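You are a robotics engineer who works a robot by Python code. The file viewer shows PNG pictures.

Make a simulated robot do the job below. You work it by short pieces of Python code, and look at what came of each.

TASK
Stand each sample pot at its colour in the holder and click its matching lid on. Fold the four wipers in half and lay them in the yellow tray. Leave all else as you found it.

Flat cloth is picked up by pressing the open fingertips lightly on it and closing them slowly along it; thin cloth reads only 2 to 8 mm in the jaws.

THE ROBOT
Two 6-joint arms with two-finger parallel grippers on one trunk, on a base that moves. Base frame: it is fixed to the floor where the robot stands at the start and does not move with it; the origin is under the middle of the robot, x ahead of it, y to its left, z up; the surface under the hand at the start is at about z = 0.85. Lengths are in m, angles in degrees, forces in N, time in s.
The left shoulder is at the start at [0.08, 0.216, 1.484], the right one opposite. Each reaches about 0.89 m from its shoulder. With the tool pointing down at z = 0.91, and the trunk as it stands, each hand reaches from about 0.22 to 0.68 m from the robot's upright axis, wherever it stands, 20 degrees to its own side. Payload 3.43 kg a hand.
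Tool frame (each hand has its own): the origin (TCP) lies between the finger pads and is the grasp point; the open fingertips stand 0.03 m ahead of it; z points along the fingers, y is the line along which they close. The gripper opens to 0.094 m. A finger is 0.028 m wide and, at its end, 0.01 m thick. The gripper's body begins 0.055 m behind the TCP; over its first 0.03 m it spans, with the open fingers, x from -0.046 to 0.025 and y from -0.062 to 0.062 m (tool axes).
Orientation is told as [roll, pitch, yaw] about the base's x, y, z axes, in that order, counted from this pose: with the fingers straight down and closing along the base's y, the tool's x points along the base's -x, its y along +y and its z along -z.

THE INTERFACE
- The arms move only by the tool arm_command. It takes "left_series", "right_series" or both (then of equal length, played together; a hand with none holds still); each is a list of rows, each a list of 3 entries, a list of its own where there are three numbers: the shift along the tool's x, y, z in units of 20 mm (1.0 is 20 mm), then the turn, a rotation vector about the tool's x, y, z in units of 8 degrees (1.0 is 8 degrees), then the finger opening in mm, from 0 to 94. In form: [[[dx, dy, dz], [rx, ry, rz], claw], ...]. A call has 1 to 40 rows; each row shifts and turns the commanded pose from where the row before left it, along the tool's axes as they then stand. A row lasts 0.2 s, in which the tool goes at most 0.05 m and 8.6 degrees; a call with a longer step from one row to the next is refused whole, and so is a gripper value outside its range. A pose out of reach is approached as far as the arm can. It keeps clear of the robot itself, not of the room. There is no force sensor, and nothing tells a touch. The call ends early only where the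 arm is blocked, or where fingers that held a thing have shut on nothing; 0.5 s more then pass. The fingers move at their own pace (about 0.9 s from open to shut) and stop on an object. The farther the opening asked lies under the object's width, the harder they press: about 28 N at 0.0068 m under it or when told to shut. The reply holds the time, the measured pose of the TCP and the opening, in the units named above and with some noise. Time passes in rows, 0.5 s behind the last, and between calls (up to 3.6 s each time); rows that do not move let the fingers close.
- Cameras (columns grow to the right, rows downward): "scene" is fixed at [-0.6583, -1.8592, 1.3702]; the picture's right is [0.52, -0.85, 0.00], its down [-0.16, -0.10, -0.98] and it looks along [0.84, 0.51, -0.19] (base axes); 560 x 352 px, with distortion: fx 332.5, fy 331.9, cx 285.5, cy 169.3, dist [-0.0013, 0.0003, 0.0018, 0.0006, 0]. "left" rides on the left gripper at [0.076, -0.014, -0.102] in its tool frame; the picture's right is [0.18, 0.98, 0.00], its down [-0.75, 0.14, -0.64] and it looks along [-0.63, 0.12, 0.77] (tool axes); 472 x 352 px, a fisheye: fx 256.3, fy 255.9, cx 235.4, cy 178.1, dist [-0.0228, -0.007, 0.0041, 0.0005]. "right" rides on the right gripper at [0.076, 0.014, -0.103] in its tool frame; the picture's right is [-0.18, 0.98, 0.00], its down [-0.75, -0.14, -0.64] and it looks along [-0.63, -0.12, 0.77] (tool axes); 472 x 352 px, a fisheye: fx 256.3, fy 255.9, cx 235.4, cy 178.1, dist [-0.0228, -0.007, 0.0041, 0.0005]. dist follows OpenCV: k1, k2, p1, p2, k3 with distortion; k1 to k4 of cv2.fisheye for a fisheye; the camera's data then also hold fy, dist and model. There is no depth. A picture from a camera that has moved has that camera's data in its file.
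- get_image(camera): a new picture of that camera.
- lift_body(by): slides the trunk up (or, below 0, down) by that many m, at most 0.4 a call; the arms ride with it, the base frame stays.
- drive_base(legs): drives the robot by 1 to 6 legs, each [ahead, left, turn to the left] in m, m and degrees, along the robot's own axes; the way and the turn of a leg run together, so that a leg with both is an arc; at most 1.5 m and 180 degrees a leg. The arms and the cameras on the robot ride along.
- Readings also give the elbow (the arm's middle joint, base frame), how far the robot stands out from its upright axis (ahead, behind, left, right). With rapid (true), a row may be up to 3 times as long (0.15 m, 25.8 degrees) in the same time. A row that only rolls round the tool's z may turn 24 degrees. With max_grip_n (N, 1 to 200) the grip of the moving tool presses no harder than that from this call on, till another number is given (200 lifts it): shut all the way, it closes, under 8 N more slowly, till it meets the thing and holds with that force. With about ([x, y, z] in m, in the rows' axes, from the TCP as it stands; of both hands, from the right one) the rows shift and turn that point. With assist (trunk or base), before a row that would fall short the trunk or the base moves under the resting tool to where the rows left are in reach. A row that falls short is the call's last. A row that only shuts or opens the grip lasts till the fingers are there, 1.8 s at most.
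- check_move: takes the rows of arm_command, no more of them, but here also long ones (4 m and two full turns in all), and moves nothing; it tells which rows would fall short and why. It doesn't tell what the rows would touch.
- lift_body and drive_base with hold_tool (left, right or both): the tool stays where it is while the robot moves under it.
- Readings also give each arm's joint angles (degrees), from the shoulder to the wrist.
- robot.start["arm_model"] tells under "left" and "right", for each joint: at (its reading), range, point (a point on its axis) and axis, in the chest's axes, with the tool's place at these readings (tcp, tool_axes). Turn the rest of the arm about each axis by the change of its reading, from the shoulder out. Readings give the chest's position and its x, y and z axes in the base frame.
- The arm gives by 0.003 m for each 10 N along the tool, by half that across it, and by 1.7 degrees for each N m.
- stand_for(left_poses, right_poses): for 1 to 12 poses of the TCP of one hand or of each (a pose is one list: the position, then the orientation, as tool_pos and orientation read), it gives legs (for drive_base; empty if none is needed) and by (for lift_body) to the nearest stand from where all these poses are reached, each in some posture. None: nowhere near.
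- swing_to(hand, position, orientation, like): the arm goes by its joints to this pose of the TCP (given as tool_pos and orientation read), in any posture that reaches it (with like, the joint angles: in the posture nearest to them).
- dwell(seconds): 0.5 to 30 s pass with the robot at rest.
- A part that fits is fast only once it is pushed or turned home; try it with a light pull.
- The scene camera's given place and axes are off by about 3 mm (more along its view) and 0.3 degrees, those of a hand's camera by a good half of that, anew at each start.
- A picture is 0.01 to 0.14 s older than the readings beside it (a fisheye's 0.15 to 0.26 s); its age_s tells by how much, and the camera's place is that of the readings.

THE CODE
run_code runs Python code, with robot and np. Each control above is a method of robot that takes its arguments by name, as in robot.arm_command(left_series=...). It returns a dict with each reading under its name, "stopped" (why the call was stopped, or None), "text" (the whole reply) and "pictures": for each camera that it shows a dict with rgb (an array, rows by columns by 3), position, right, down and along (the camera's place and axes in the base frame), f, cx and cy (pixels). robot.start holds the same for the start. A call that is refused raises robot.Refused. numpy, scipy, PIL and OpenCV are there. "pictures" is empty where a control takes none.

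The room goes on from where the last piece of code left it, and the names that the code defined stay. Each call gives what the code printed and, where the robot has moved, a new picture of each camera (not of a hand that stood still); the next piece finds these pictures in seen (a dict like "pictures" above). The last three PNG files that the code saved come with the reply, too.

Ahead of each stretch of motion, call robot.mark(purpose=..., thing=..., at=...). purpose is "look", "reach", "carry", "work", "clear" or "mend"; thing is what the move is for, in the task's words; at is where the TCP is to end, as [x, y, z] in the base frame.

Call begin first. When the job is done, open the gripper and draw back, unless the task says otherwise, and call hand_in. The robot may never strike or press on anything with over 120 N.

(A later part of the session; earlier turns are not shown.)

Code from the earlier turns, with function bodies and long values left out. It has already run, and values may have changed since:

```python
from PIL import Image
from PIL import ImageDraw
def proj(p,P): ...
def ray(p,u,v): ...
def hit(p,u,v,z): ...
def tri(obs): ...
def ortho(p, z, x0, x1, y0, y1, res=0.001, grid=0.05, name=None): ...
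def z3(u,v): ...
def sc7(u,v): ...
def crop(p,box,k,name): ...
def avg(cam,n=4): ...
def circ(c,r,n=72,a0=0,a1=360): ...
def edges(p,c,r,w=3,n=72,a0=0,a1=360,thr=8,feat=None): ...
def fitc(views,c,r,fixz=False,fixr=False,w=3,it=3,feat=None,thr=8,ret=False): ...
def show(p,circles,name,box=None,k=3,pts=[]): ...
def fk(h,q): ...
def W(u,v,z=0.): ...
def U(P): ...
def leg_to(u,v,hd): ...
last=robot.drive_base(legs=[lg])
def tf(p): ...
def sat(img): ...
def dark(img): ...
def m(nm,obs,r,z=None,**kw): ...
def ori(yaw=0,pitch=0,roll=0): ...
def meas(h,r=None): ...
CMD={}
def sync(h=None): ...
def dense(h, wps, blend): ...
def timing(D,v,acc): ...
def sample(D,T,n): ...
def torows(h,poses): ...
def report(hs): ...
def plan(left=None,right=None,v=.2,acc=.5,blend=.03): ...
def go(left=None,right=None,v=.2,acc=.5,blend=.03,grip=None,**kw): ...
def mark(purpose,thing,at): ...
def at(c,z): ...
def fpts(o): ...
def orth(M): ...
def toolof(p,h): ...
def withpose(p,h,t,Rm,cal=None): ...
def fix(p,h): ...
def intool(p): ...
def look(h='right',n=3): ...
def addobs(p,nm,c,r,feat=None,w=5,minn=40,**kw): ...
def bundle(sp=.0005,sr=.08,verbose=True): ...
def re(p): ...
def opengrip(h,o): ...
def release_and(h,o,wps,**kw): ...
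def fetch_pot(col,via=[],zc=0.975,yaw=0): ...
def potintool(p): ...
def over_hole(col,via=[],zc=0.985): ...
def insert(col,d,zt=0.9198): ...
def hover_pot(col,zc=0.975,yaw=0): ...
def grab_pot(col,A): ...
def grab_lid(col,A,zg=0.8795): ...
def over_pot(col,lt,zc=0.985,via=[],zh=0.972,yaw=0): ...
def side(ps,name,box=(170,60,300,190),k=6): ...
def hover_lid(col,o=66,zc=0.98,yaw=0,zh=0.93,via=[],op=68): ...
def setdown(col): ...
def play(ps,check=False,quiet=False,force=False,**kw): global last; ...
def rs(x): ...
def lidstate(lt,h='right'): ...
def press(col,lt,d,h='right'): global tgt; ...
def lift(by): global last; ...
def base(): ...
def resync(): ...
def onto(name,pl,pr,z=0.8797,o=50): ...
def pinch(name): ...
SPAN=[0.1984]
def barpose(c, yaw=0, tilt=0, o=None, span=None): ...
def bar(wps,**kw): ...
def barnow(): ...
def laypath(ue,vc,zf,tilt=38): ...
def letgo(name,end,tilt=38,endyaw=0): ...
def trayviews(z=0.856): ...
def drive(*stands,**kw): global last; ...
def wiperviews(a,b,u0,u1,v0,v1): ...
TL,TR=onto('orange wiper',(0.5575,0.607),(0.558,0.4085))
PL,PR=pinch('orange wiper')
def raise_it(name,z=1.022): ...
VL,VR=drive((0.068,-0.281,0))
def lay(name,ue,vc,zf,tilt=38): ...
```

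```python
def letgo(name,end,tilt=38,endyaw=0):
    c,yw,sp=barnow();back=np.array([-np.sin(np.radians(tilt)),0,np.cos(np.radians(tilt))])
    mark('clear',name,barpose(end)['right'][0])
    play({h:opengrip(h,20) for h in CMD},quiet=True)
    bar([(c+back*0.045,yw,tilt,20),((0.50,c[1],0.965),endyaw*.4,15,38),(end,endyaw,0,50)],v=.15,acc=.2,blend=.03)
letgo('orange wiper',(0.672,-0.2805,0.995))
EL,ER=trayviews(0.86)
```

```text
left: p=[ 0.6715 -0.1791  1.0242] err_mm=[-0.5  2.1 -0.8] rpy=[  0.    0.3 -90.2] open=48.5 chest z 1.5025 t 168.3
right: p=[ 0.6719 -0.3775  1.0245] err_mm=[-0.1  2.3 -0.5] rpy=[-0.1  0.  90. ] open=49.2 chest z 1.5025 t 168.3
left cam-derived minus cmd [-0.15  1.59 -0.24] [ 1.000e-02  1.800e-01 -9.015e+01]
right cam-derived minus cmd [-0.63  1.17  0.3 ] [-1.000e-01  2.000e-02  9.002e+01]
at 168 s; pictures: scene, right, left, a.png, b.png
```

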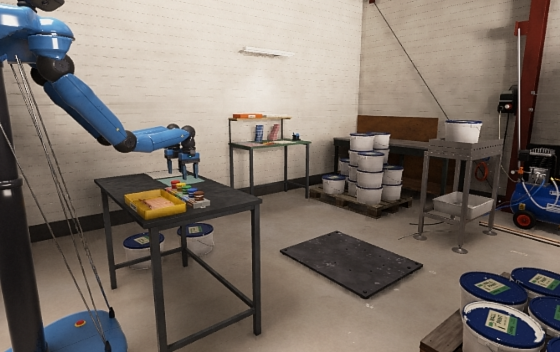

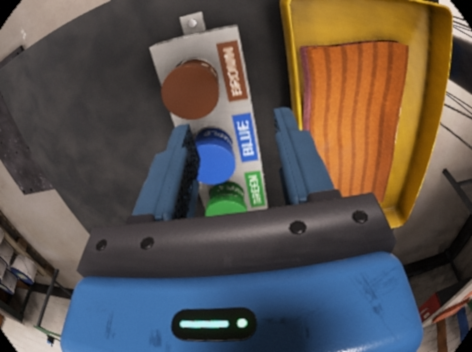

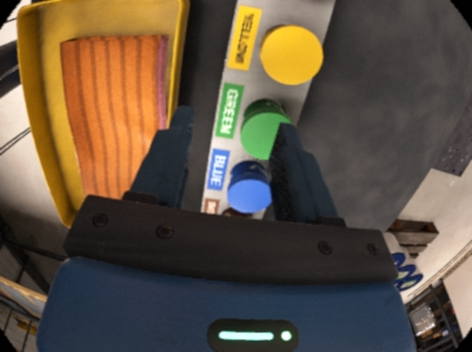

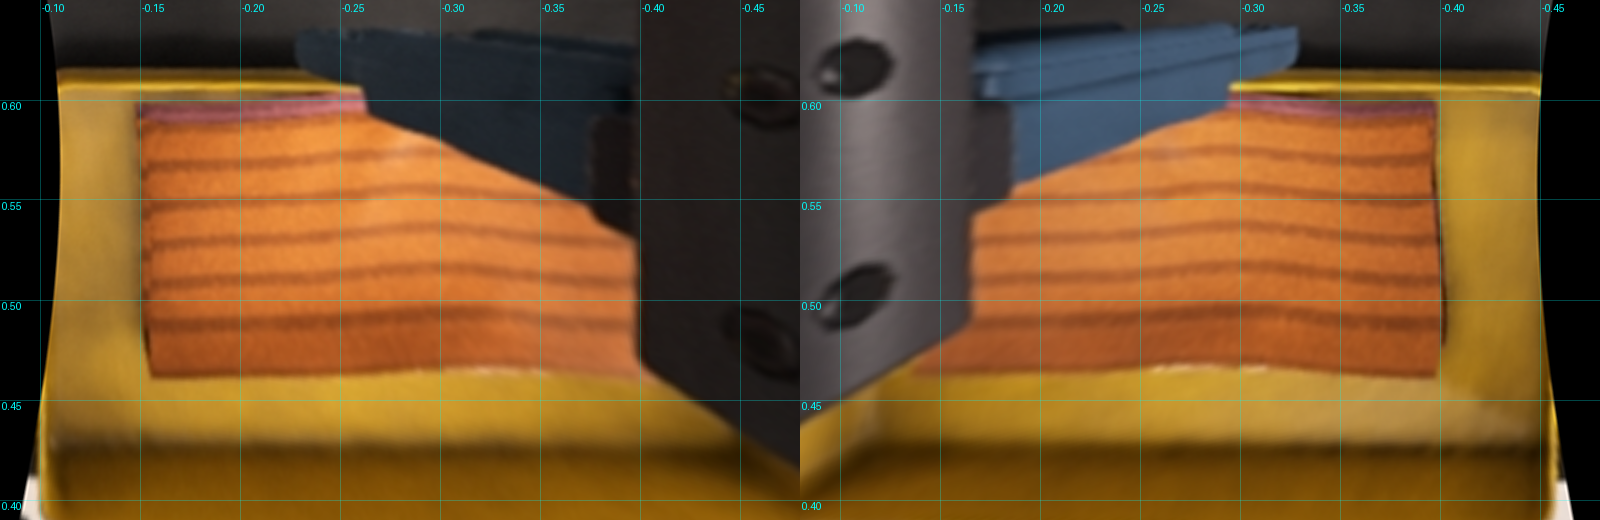

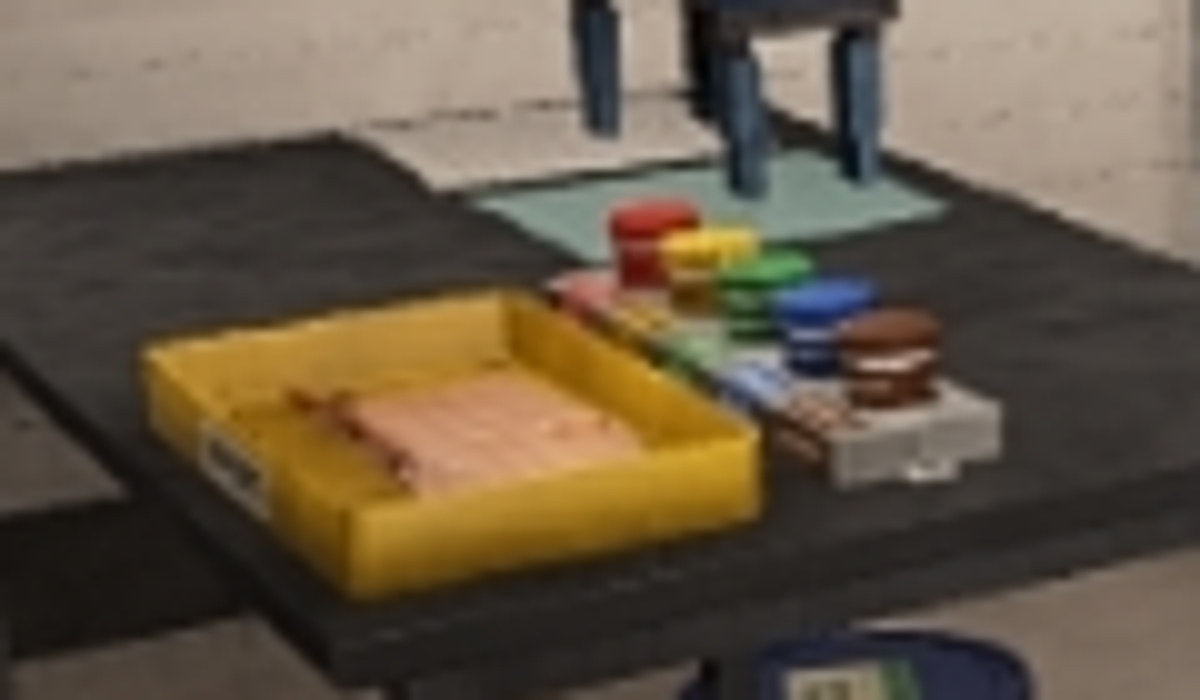

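```python
mark('reach','teal wiper',(0.86,0.12,1.025))
WL,WR=drive((0.245,0.218,0))
wiperviews(WL,WR,0.68,1.08,0.02,0.42)
```

```text
base [ 0.246  0.224 -0.5  ] None t 171.9 []
left: p=[0.8547 0.3272 1.0237] err_mm=[-0.3  0.7 -0.5] rpy=[ -0.1   0.1 -90.4] open=48.5 chest z 1.5025 t 171.9
right: p=[0.8546 0.1287 1.0239] err_mm=[ 0.6  1.3 -0.8] rpy=[-0.1  0.1 89.7] open=49.2 chest z 1.5025 t 171.9
at 172 s; pictures: scene, right, left, a.png, b.png
```

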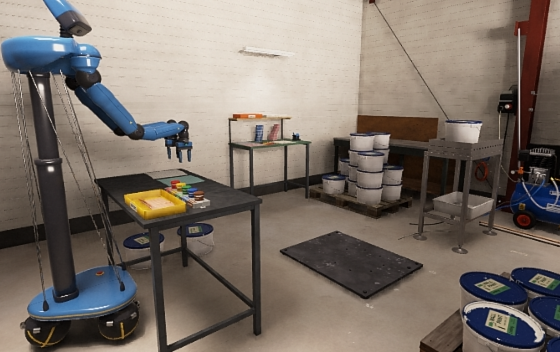

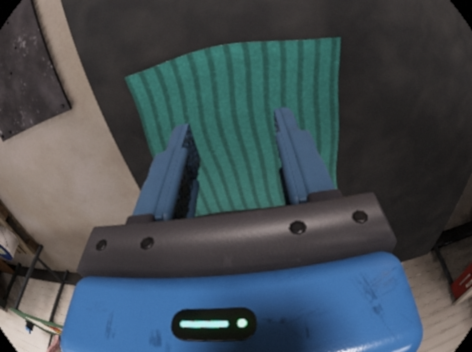

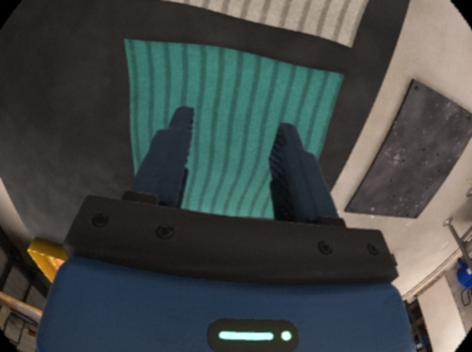

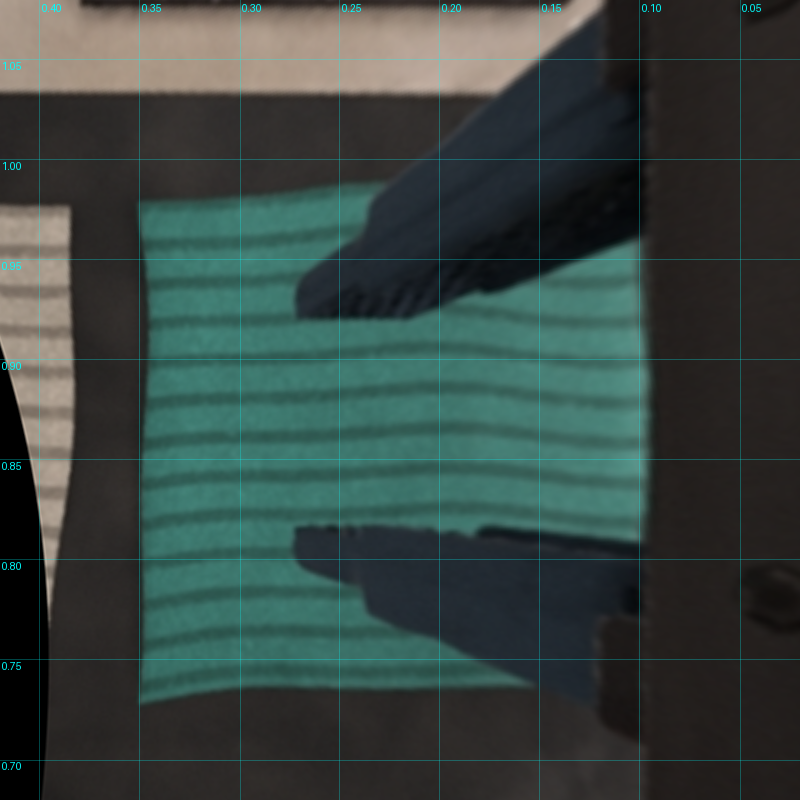

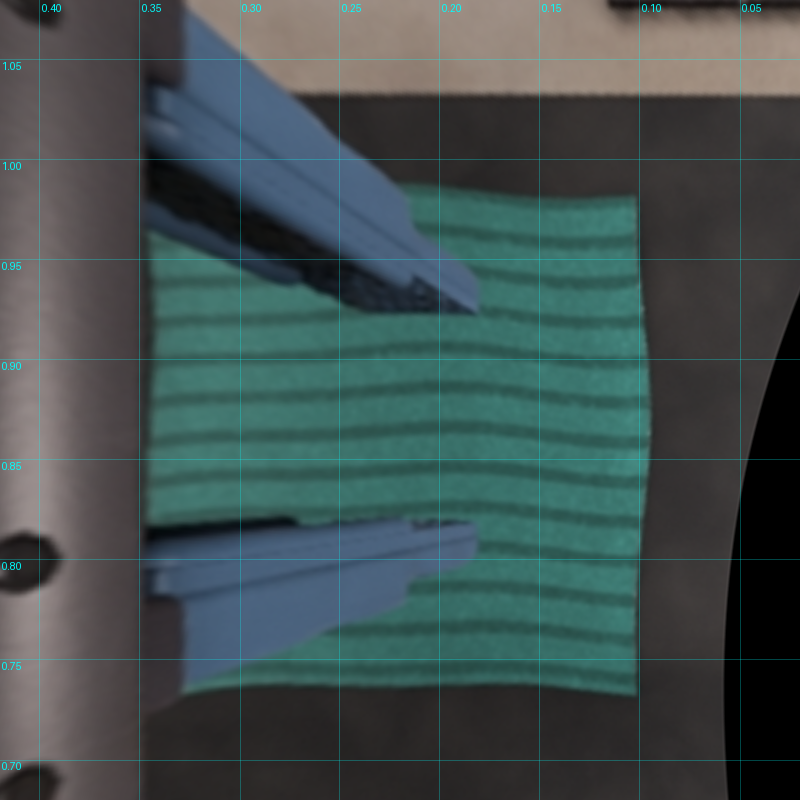

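```python
mark('reach','teal wiper',(0.857,0.122,0.88))
lift(-0.04)
TL,TR=onto('teal wiper',(0.8565,0.3205),(0.857,0.122))
assert TL['t'][2]-CMD['left'][0][2]>0.0008 and TR['t'][2]-CMD['right'][0][2]>0.0008
PL,PR=pinch('teal wiper')
side([PL,PR],'a.png',(36,20,436,240),2)
```

```text
left: p=[0.8538 0.3251 0.9851] err_mm=[-1.2 -1.4  0.2] rpy=[  0.    0.1 -90.4] open=48.5 chest z 1.4632 t 173.1
right: p=[0.8534 0.127  0.9849] err_mm=[-0.6 -0.4 -0.5] rpy=[-0.2  0.  89.7] open=49.2 chest z 1.4632 t 173.1
yaw 0.14432155752264608 span 0.19850062972192306
left: p=[0.8552 0.3201 0.8816] err_mm=[-1.3 -0.4  1.9] rpy=[  0.1   0.2 -89.9] open=48.2 chest z 1.4633 t 174.8
right: p=[0.8569 0.122  0.8814] err_mm=[-0.1  0.   1.7] rpy=[-0.2  0.1 90.2] open=49.2 chest z 1.4633 t 174.8
left cam-derived minus cmd [-1.01 -1.07  2.4 ] [ 5.00e-02  8.00e-02 -8.99e+01]
right cam-derived minus cmd [-0.58 -0.98  2.39] [-1.700e-01  4.000e-02  9.027e+01]
left: p=[0.8556 0.3196 0.8816] err_mm=[-0.9 -0.9  1.9] rpy=[  0.2   0.  -89.7] open=2.3 chest z 1.4632 t 178.4
right: p=[0.8572 0.122  0.8814] err_mm=[0.2 0.  1.7] rpy=[-0.3 -0.3 90.2] open=2.6 chest z 1.4632 t 178.4
left cam-derived minus cmd [-0.58 -1.61  2.29] [  0.2   -0.11 -89.7 ]
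right cam-derived minus cmd [-0.22 -1.09  2.25] [-0.27 -0.29 90.23]
at 178 s; pictures: scene, right, left, a.png
```

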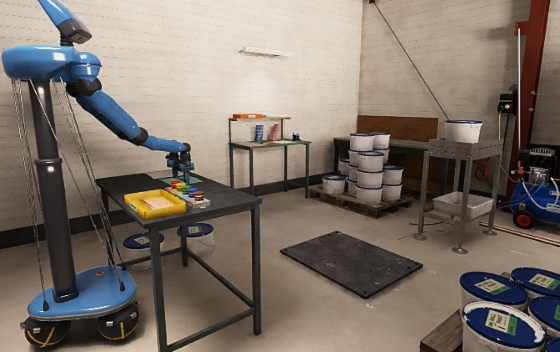

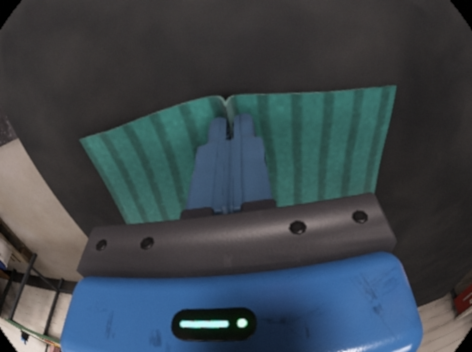

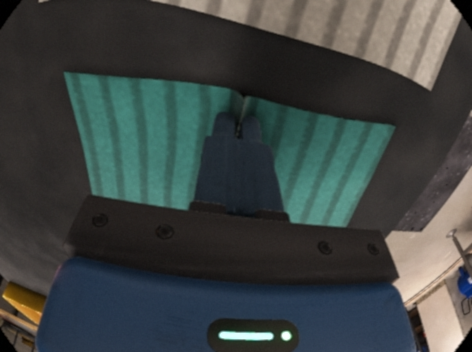

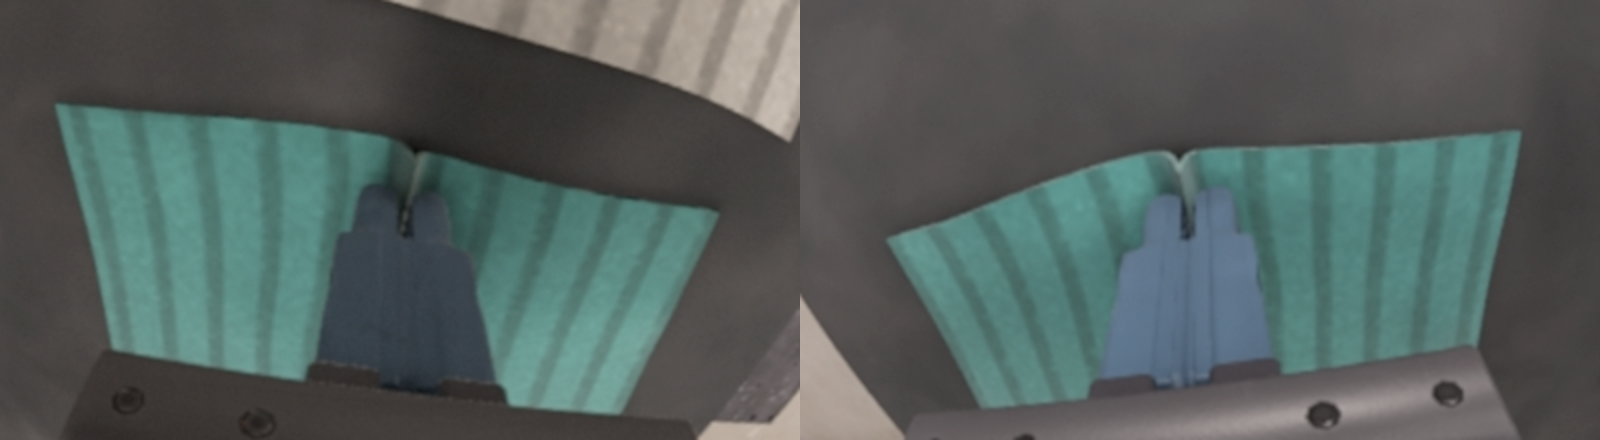

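```python
c,yw,sp=barnow();SPAN[0]=sp
wp=[(at(c,0.985),yw,0),((0.74,c[1],1.028),-0.5,14)]
r=bar(wp,v=.12,acc=.25,blend=.04,check=True)
assert 'every row' in r['text']
mark('work','teal wiper',barpose(*wp[-1])['right'][0])
bar(wp,v=.12,acc=.25,blend=.04)
assert last['left_opening']>0.0012 and last['right_opening']>0.0012
mark('carry','teal wiper',(0.56,-0.382,1.055))
VL,VR=drive((0.11,0.09,0),(0.068,-0.279,0))
print(barnow());side([VL,VR],'a.png',(136,20,336,200),4)
r=bar(laypath(0.583,-0.2805,0.862),v=.08,acc=.2,blend=.015,check=True)
```

```text
13 rows: every row is in reach
left: p=[0.7332 0.319  1.0564] err_mm=[-0.4 -1.5 -0.7] rpy=[ 13.9   0.2 -90.6] open=2.3 chest z 1.4631 t 181.5
right: p=[0.7321 0.1217 1.0557] err_mm=[ 0.2 -0.3 -1.4] rpy=[-13.8  -0.2  89.3] open=2.6 chest z 1.4631 t 181.5
base [ 0.07 -0.28  0.1 ] None t 186.2 []
left: p=[ 0.556  -0.1819  1.0563] err_mm=[-0.4  0.7 -0.5] rpy=[ 13.9   0.2 -90.1] open=2.3 chest z 1.4631 t 186.2
right: p=[ 0.5563 -0.3795  1.0559] err_mm=[ 0.5  1.1 -0.7] rpy=[-14.2  -0.1  89.8] open=2.6 chest z 1.4631 t 186.2
(array([ 0.5634133 , -0.28154647,  1.02756399]), np.float64(-0.12460791795754197), np.float64(0.1979415924735851))
15 rows: every row is in reach
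at 186 s; pictures: scene, right, left, a.png
```

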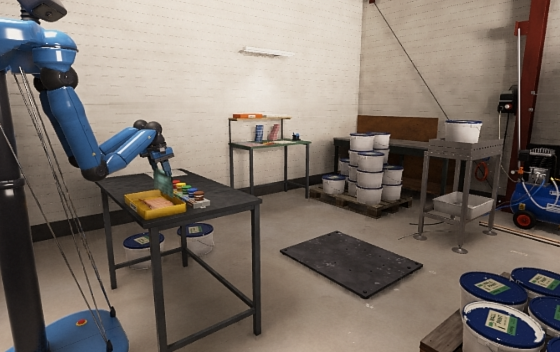

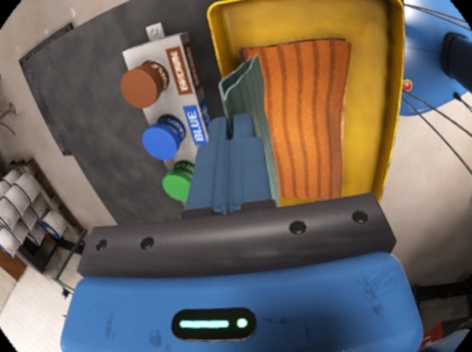

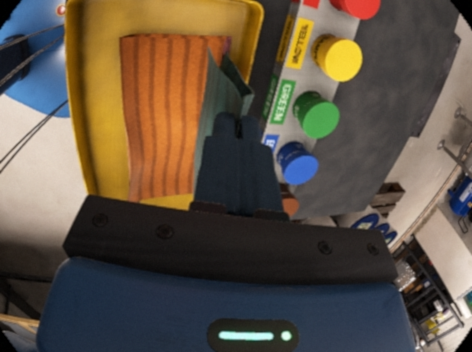

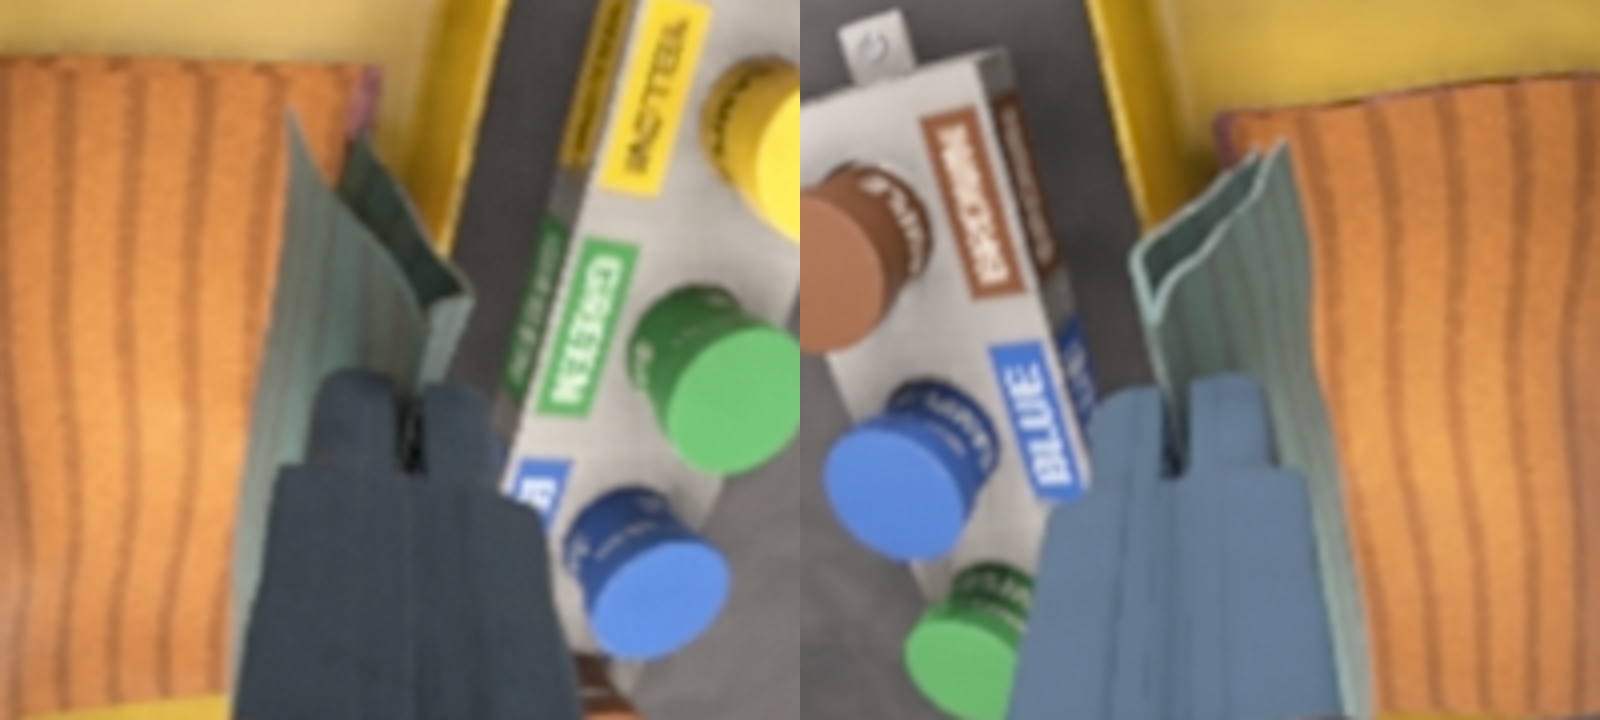

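```python
def grid(p,box,k):
    I=show(p,[],None,box,k);D=ImageDraw.Draw(I,'RGBA')
    for x in range(box[0],box[2],10): D.line([((x-box[0]+.5)*k,0),((x-box[0]+.5)*k,I.height)],fill=(0,255,255,60));D.text(((x-box[0]+.5)*k+2,2),str(x),fill=(0,0,0))
    for y in range(box[1],box[3],10): D.line([(0,(y-box[1]+.5)*k),(I.width,(y-box[1]+.5)*k)],fill=(0,255,255,60));D.text((2,(y-box[1]+.5)*k+2),str(y),fill=(0,0,0))
    return np.array(I)
Image.fromarray(np.concatenate([np.concatenate([grid(VL,(100,20,170,70),10),grid(EL,(40,20,110,70),10)],1),np.concatenate([grid(VR,(300,20,370,70),10),grid(ER,(360,20,430,70),10)],1)],0)).save('a.png')
```

```text
at 186 s; pictures: a.png
```

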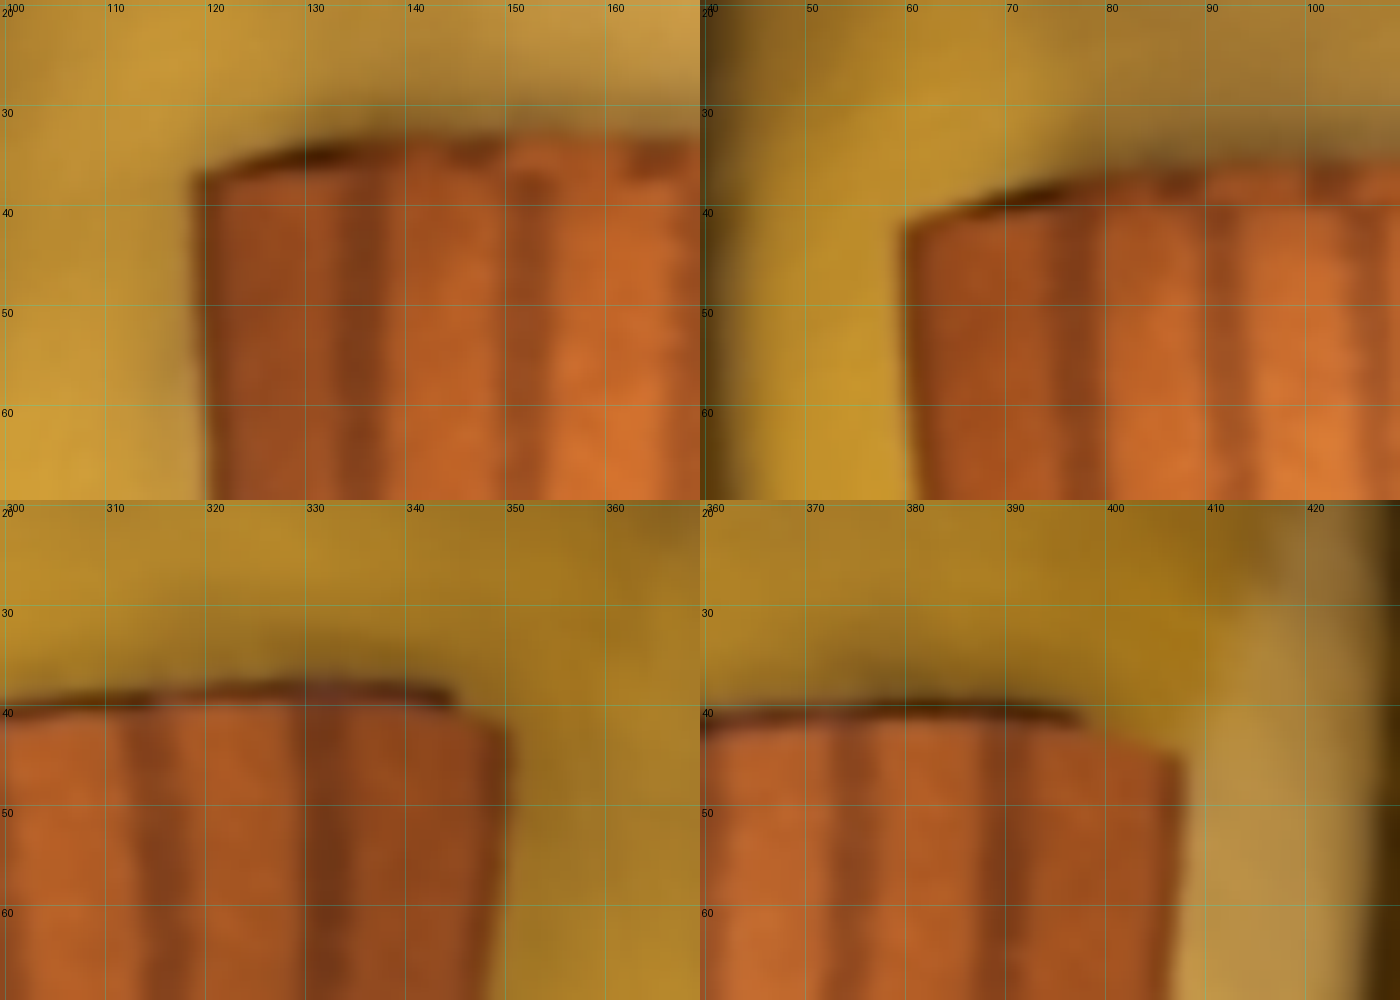

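```python
print(tri([(VL,118.7,37),(EL,59.5,42.3)]));print(tri([(VR,350.7,42.3),(ER,407.8,45)]));print('pink',tri([(VR,344.7,38.5),(ER,397.5,41)]))
print('stripe',tri([(VL,135,36),(EL,77,39.8)]),tri([(VR,331,40),(ER,389.5,42)]))
print('stripe2',tri([(VL,152,37),(EL,91,39.5)]),tri([(VR,314,40.3),(ER,374,41.8)]))
```

```text
(array([ 0.47227567, -0.15327073,  0.8752857 ]), [array([ 0. , -0.6]), array([-0. ,  0.6])])
(array([ 0.47066223, -0.40123109,  0.87247927]), [array([0. , 0.7]), array([-0. , -0.7])])
pink (array([ 0.47477467, -0.40212947,  0.85568589]), [array([0. , 0.8]), array([-0.1, -0.8])])
stripe (array([ 0.48829822, -0.15477939,  0.86100221]), [array([ 0. , -0.8]), array([-0. ,  0.8])]) (array([ 0.4913653 , -0.40174267,  0.86320047]), [array([0. , 0.7]), array([-0.1, -0.7])])
stripe2 (array([ 0.50734265, -0.15580873,  0.86001985]), [array([ 0.1, -1.1]), array([-0.1,  1.1])]) (array([ 0.51027606, -0.40065255,  0.85876676]), [array([0.1, 0.8]), array([-0.1, -0.8])])
at 186 s; pictures: none, as the robot has not moved
```

```python
lay('teal wiper',0.578,-0.2805,0.859,tilt=41)
```

```text
left: p=[ 0.4544 -0.1794  0.8972] err_mm=[-0.9  1.9 -0.4] rpy=[ 41.2   0.  -90. ] open=2.3 chest z 1.4632 t 189.9
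right: p=[ 0.4558 -0.3775  0.8971] err_mm=[ 0.5  2.3 -0.5] rpy=[-41.2   0.   89.9] open=2.6 chest z 1.4632 t 189.9
left cam-derived minus cmd [-0.54  1.33 -0.04] [ 41.17  -0.16 -89.96]
right cam-derived minus cmd [0.01 1.18 0.05] [-4.119e+01  2.000e-02  8.994e+01]
at 190 s; pictures: scene, right, left, b.png
```

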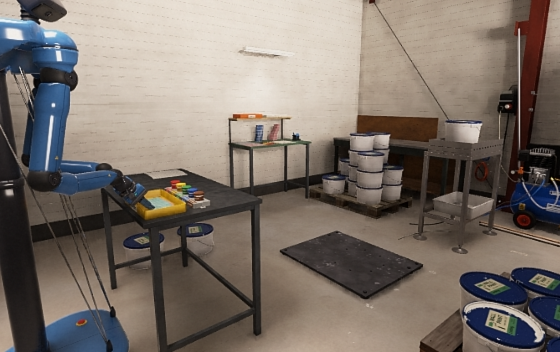

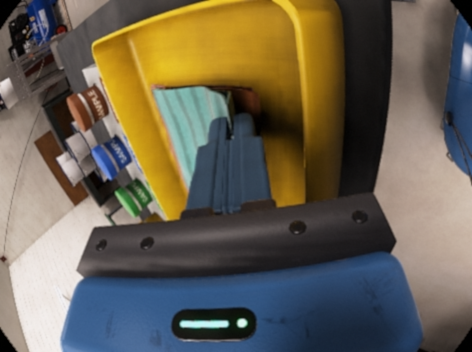

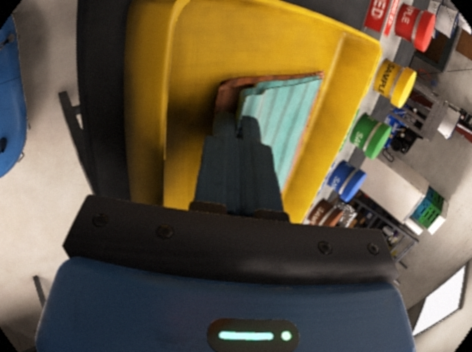

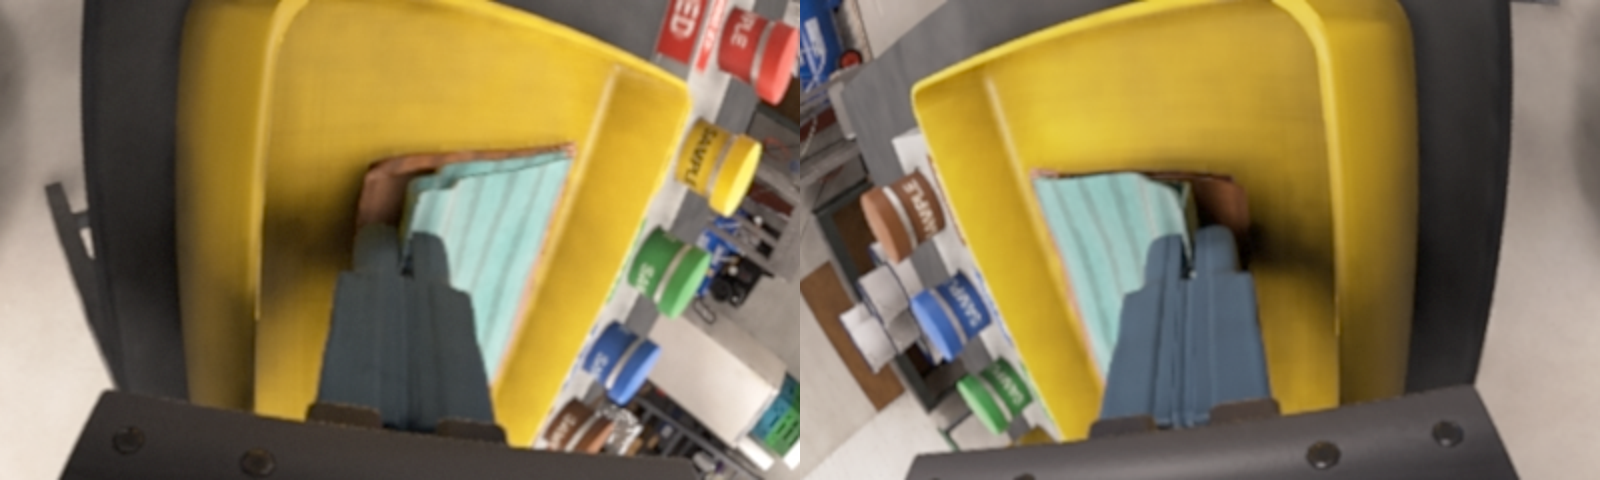

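```python
def letgo(name,end,tilt=38,endyaw=0,o=16):
    c,yw,sp=barnow();back=np.array([-np.sin(np.radians(tilt)),0,np.cos(np.radians(tilt))])
    wp=[(c+back*0.045,yw,tilt,o),((0.52,c[1]+.2*(end[1]-c[1]),0.965),endyaw*.3,20,34),(end,endyaw,0,50)]
    r=bar(wp,v=.15,acc=.2,blend=.03,check=True);assert 'every row' in r['text']
    mark('clear',name,barpose(end)['right'][0])
    play({h:opengrip(h,o) for h in CMD},quiet=True)
    bar(wp,v=.15,acc=.2,blend=.03)
letgo('teal wiper',(0.727,-0.155,0.995),tilt=41,endyaw=-12)
EL,ER=trayviews(0.864)
```

```text
17 rows: every row is in reach
left: p=[ 0.7478 -0.0562  1.0241] err_mm=[ 0.1  1.7 -0.9] rpy=[ 1.000e-01 -1.000e-01 -1.019e+02] open=48.5 chest z 1.4631 t 194.5
right: p=[ 0.7077 -0.2504  1.0236] err_mm=[ 1.3  1.7 -1.4] rpy=[ 0.1  0.1 77.8] open=48.5 chest z 1.4631 t 194.5
left cam-derived minus cmd [ 0.42  1.17 -0.46] [   0.13   -0.23 -101.82]
right cam-derived minus cmd [ 0.96  0.52 -0.76] [ 0.08  0.1  77.85]
at 194 s; pictures: scene, right, left, a.png, b.png
```

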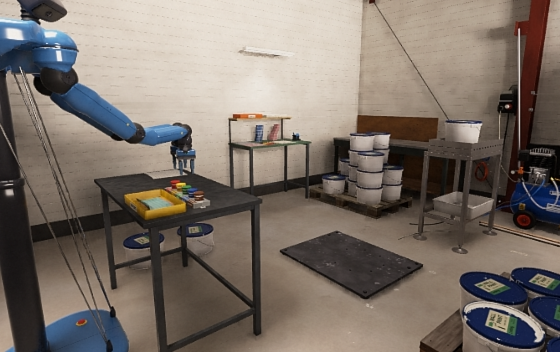

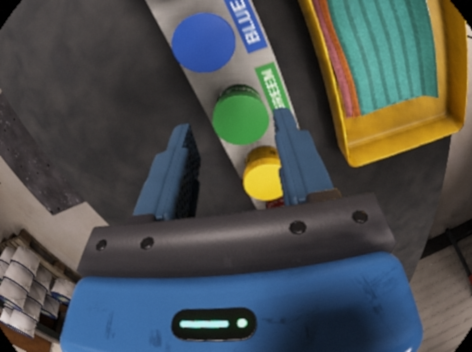

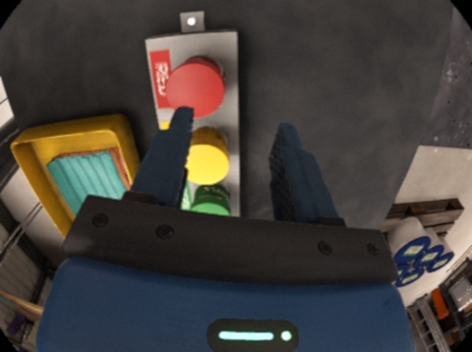

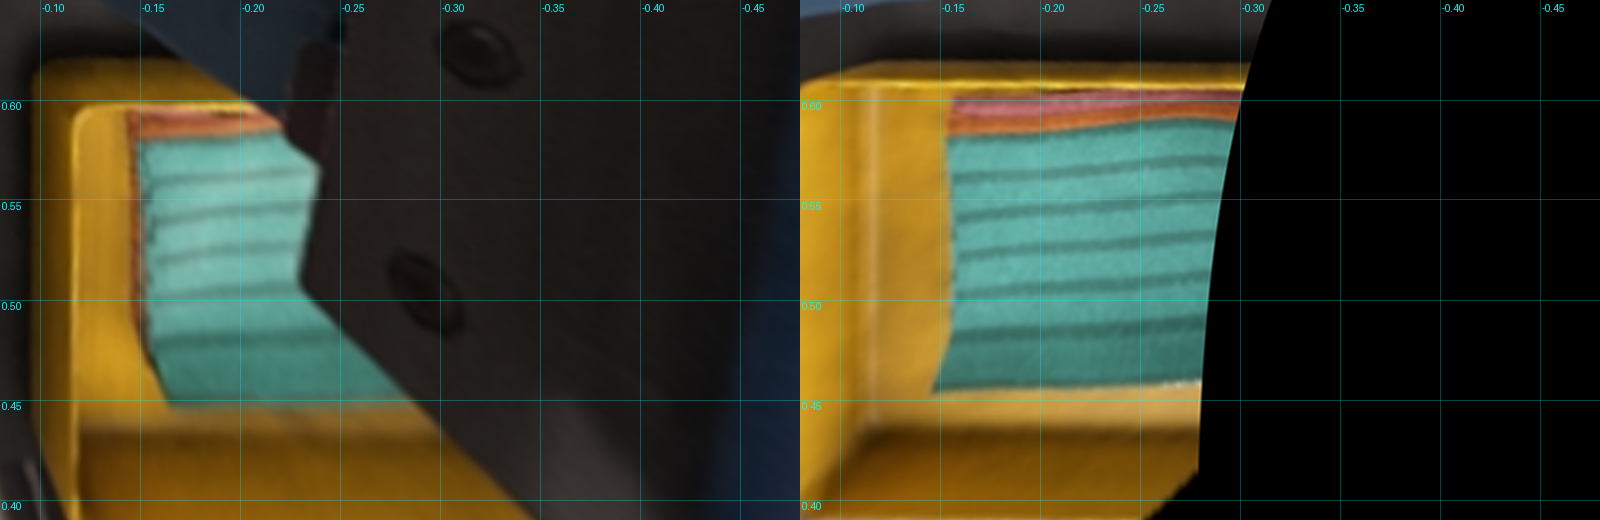

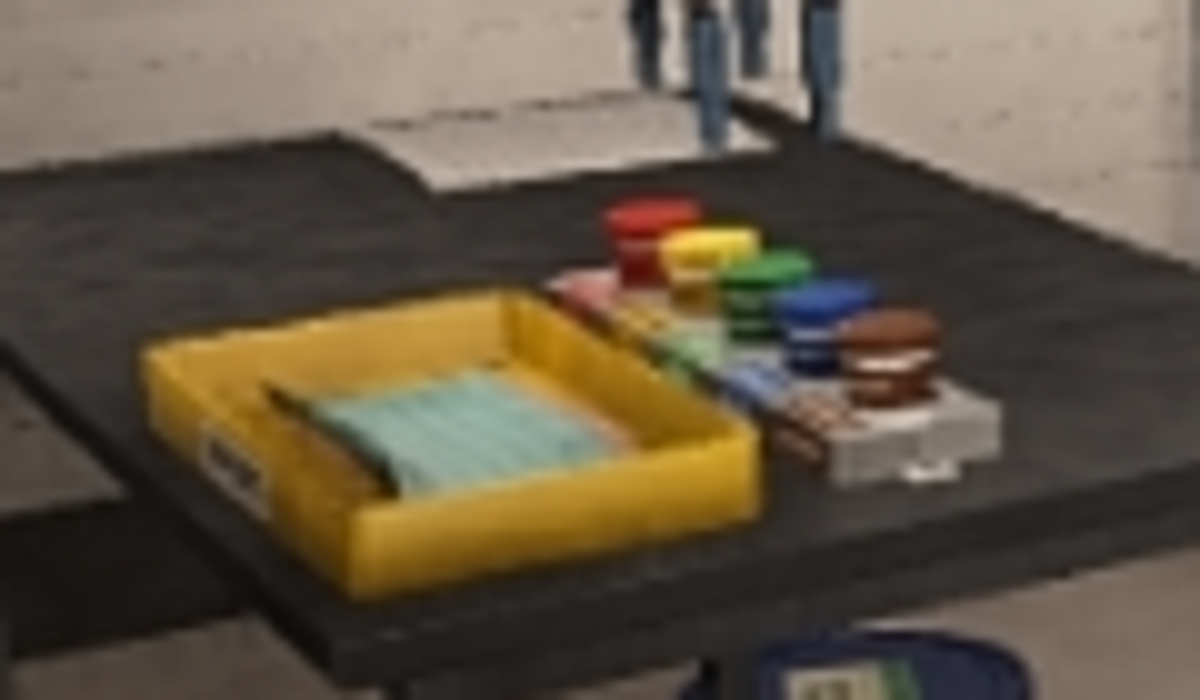

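```python
mark('reach','white wiper',(0.858,0.41,1.025))
WL,WR=drive((0.238,0.25,12))
wiperviews(WL,WR,0.68,1.08,0.3,0.7)
```

```text
base [ 0.234  0.247 12.2  ] None t 198.2 []
left: p=[0.852  0.6115 1.024 ] err_mm=[-0.4  0.7 -0.5] rpy=[  0.2  -0.1 -89.7] open=48.5 chest z 1.4631 t 198.2
right: p=[0.8534 0.4139 1.0237] err_mm=[ 0.4  1.3 -0.7] rpy=[ 0.   0.1 90. ] open=48.5 chest z 1.4631 t 198.2
at 198 s; pictures: scene, right, left, a.png, b.png
```

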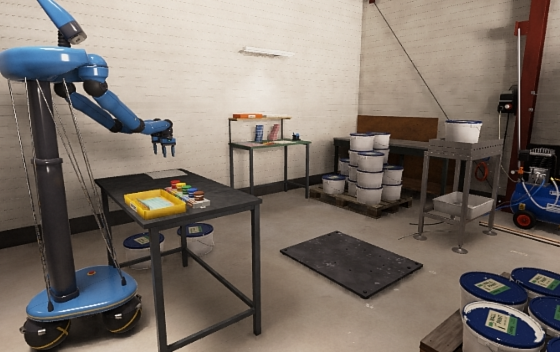

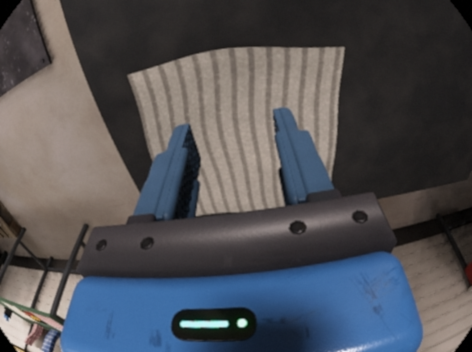

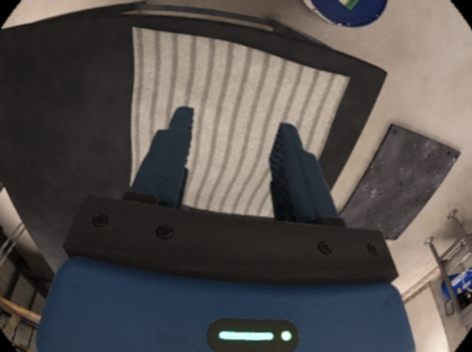

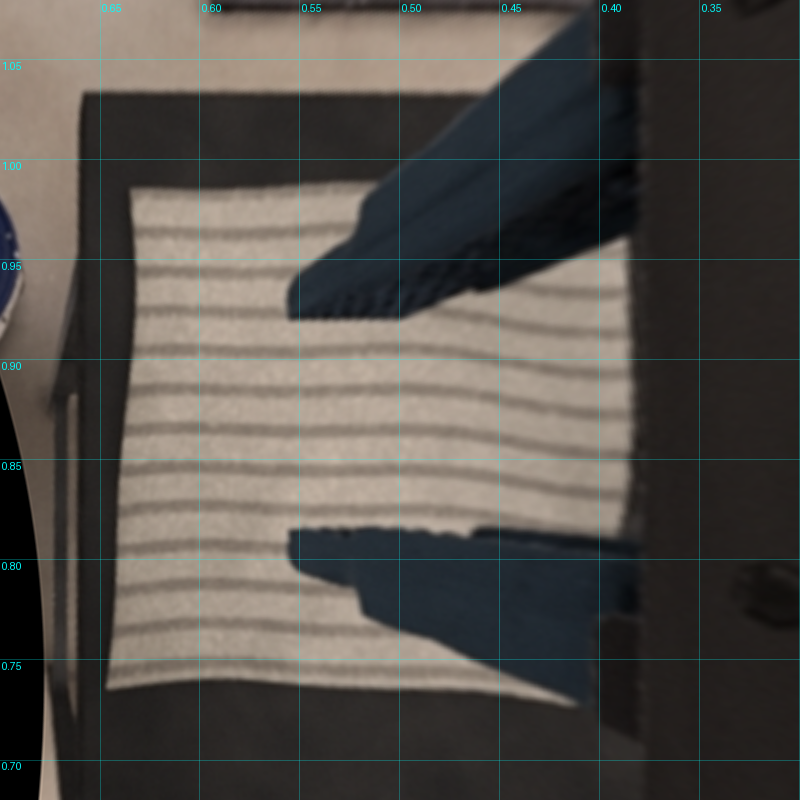

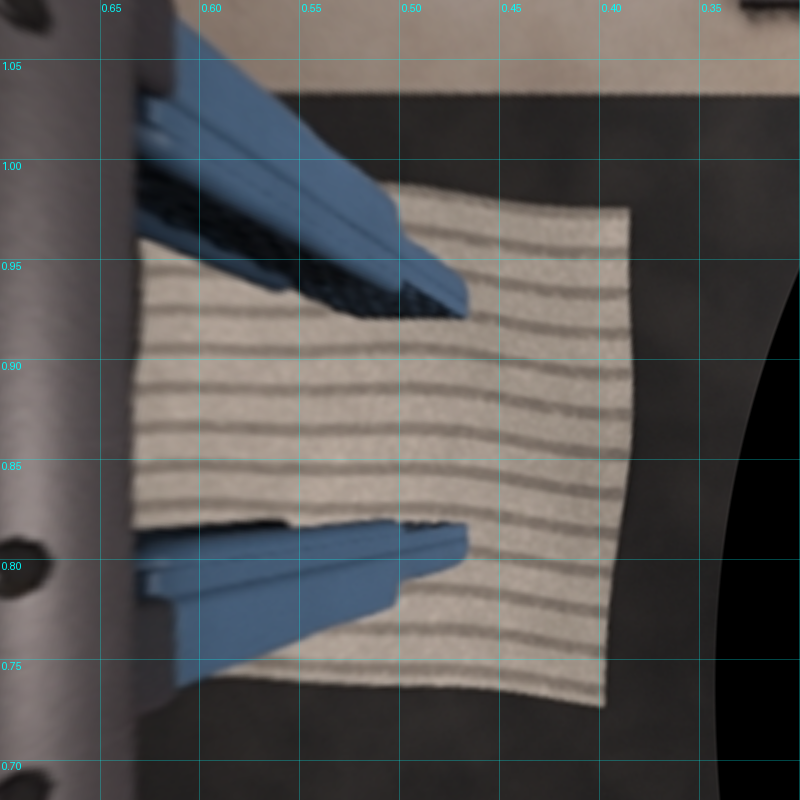

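```python
mark('reach','white wiper',(0.8515,0.413,0.88))
lift(-0.083)
for h in CMD:
    p=look(h,2);CMD[h][0]=p['t'].copy()
TL,TR=onto('white wiper',(0.862,0.6105),(0.8515,0.413))
assert TL['t'][2]-CMD['left'][0][2]>0.0008 and TR['t'][2]-CMD['right'][0][2]>0.0008
PL,PR=pinch('white wiper')
side([PL,PR],'a.png',(36,20,436,240),2)
```

```text
left: p=[0.8522 0.6099 0.9421] err_mm=[-0.3 -1.   0.5] rpy=[  0.2  -0.1 -89.7] open=48.5 chest z 1.3802 t 199.8
right: p=[0.8534 0.4122 0.9411] err_mm=[ 0.4 -0.4 -0.4] rpy=[ 0.   0.1 90. ] open=48.5 chest z 1.3802 t 199.8
left cam-derived minus cmd [ 0.03 -1.79  1.12] [  0.19  -0.21 -89.7 ]
right cam-derived minus cmd [-0.07 -1.5   0.22] [-1.e-02  5.e-02  9.e+01]
yaw -3.0432396828269956 span 0.1977789169754957
left: p=[0.8615 0.6121 0.8815] err_mm=[-0.5  1.6  1.8] rpy=[  0.1   0.3 -93.1] open=48.5 chest z 1.3804 t 201.3
right: p=[0.852  0.4145 0.8814] err_mm=[0.5 1.5 1.7] rpy=[-0.1  0.  86.9] open=48.5 chest z 1.3804 t 201.3
left cam-derived minus cmd [-0.28  0.87  2.24] [ 6.000e-02  1.300e-01 -9.304e+01]
right cam-derived minus cmd [0.12 0.46 2.41] [-8.000e-02  1.000e-02  8.687e+01]
left: p=[0.8618 0.6114 0.8815] err_mm=[-0.2  0.9  1.8] rpy=[  0.3   0.2 -93.1] open=2.3 chest z 1.3802 t 204.8
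right: p=[0.8513 0.4149 0.8815] err_mm=[-0.2  1.9  1.8] rpy=[-0.1 -0.5 86.8] open=2.3 chest z 1.3802 t 204.8
left cam-derived minus cmd [0.26 0.18 2.27] [ 3.00e-01  8.00e-02 -9.31e+01]
right cam-derived minus cmd [-0.67  0.88  2.56] [-7.00e-02 -4.80e-01  8.68e+01]
at 205 s; pictures: scene, right, left, a.png
```

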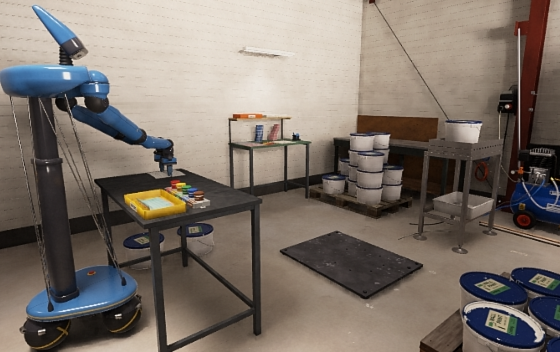

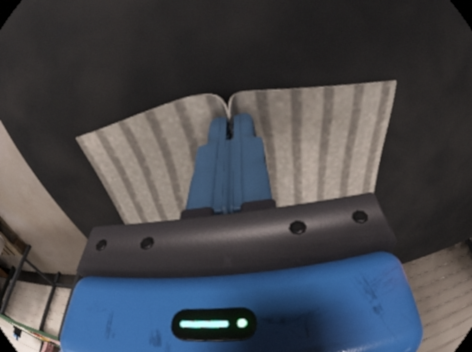

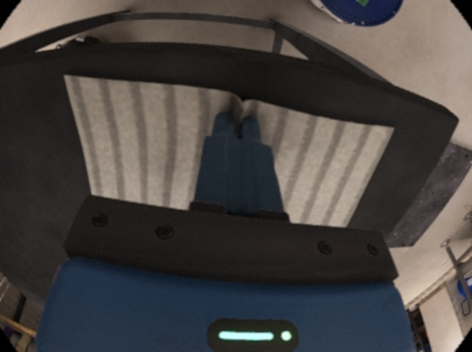

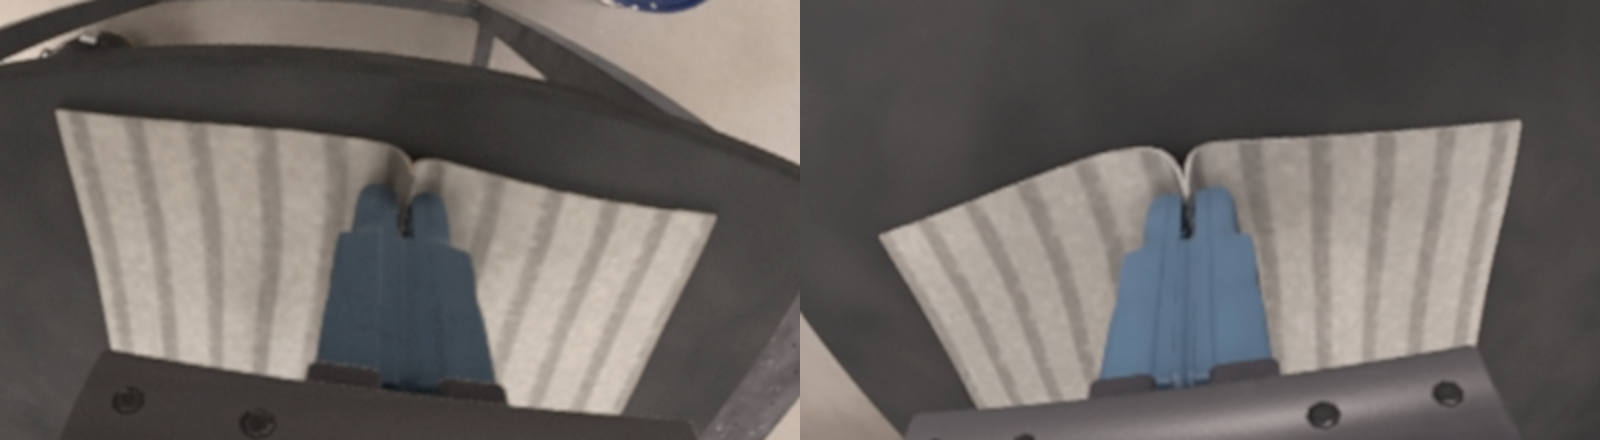

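```python
c,yw,sp=barnow();SPAN[0]=sp
mark('work','white wiper',at(CMD['right'][0],1.0))
lift(0.12)
assert last['left_opening']>0.0012 and last['right_opening']>0.0012
c,yw,sp=barnow()
wp=[((0.713,0.3505,1.028),12.2,10)]
r=bar(wp,v=.14,acc=.25,check=True)
assert 'every row' in r['text']
mark('carry','white wiper',(0.56,-0.382,1.055))
bar(wp,v=.14,acc=.25)
VL,VR=drive((0.11,0.09,0),(0.068,-0.279,0))
print(barnow());side([VL,VR],'a.png',(136,20,336,200),4)
Image.fromarray(np.concatenate([np.concatenate([grid(VL,(100,20,170,70),10),grid(EL,(30,135,100,185),10)],1),np.concatenate([grid(VR,(300,20,370,70),10),grid(ER,(390,70,460,120),10)],1)],0)).save('b.png')
```

```text
left: p=[0.8611 0.6116 0.9978] err_mm=[-0.9  1.1 -2.3] rpy=[  0.    0.1 -93.1] open=2.3 chest z 1.5006 t 206.8
right: p=[0.8521 0.4148 0.9981] err_mm=[ 0.6  1.8 -2. ] rpy=[ 0.1 -0.3 86.8] open=2.3 chest z 1.5006 t 206.8
12 rows: every row is in reach
left: p=[0.6864 0.4467 1.055 ] err_mm=[-0.6  0.7 -2.5] rpy=[ 10.    0.3 -77.8] open=2.3 chest z 1.5007 t 210.0
right: p=[0.7289 0.2543 1.0565] err_mm=[ 0.1  1.5 -1. ] rpy=[ -9.8  -0.2 101.9] open=2.3 chest z 1.5007 t 210.0
base [ 0.075 -0.28   0.   ] None t 214.8 []
left: p=[ 0.5527 -0.1821  1.0559] err_mm=[-0.3  0.3 -0.5] rpy=[ 10.    0.3 -90. ] open=2.3 chest z 1.5007 t 214.8
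right: p=[ 0.5535 -0.3794  1.0565] err_mm=[ 0.5  0.8 -0.8] rpy=[-9.8 -0.3 89.9] open=2.3 chest z 1.5007 t 214.8
(array([ 0.5581664 , -0.28122791,  1.02728867]), np.float64(-0.02006632605139177), np.float64(0.19772424069316408))
at 215 s; pictures: scene, right, left, a.png, b.png
```

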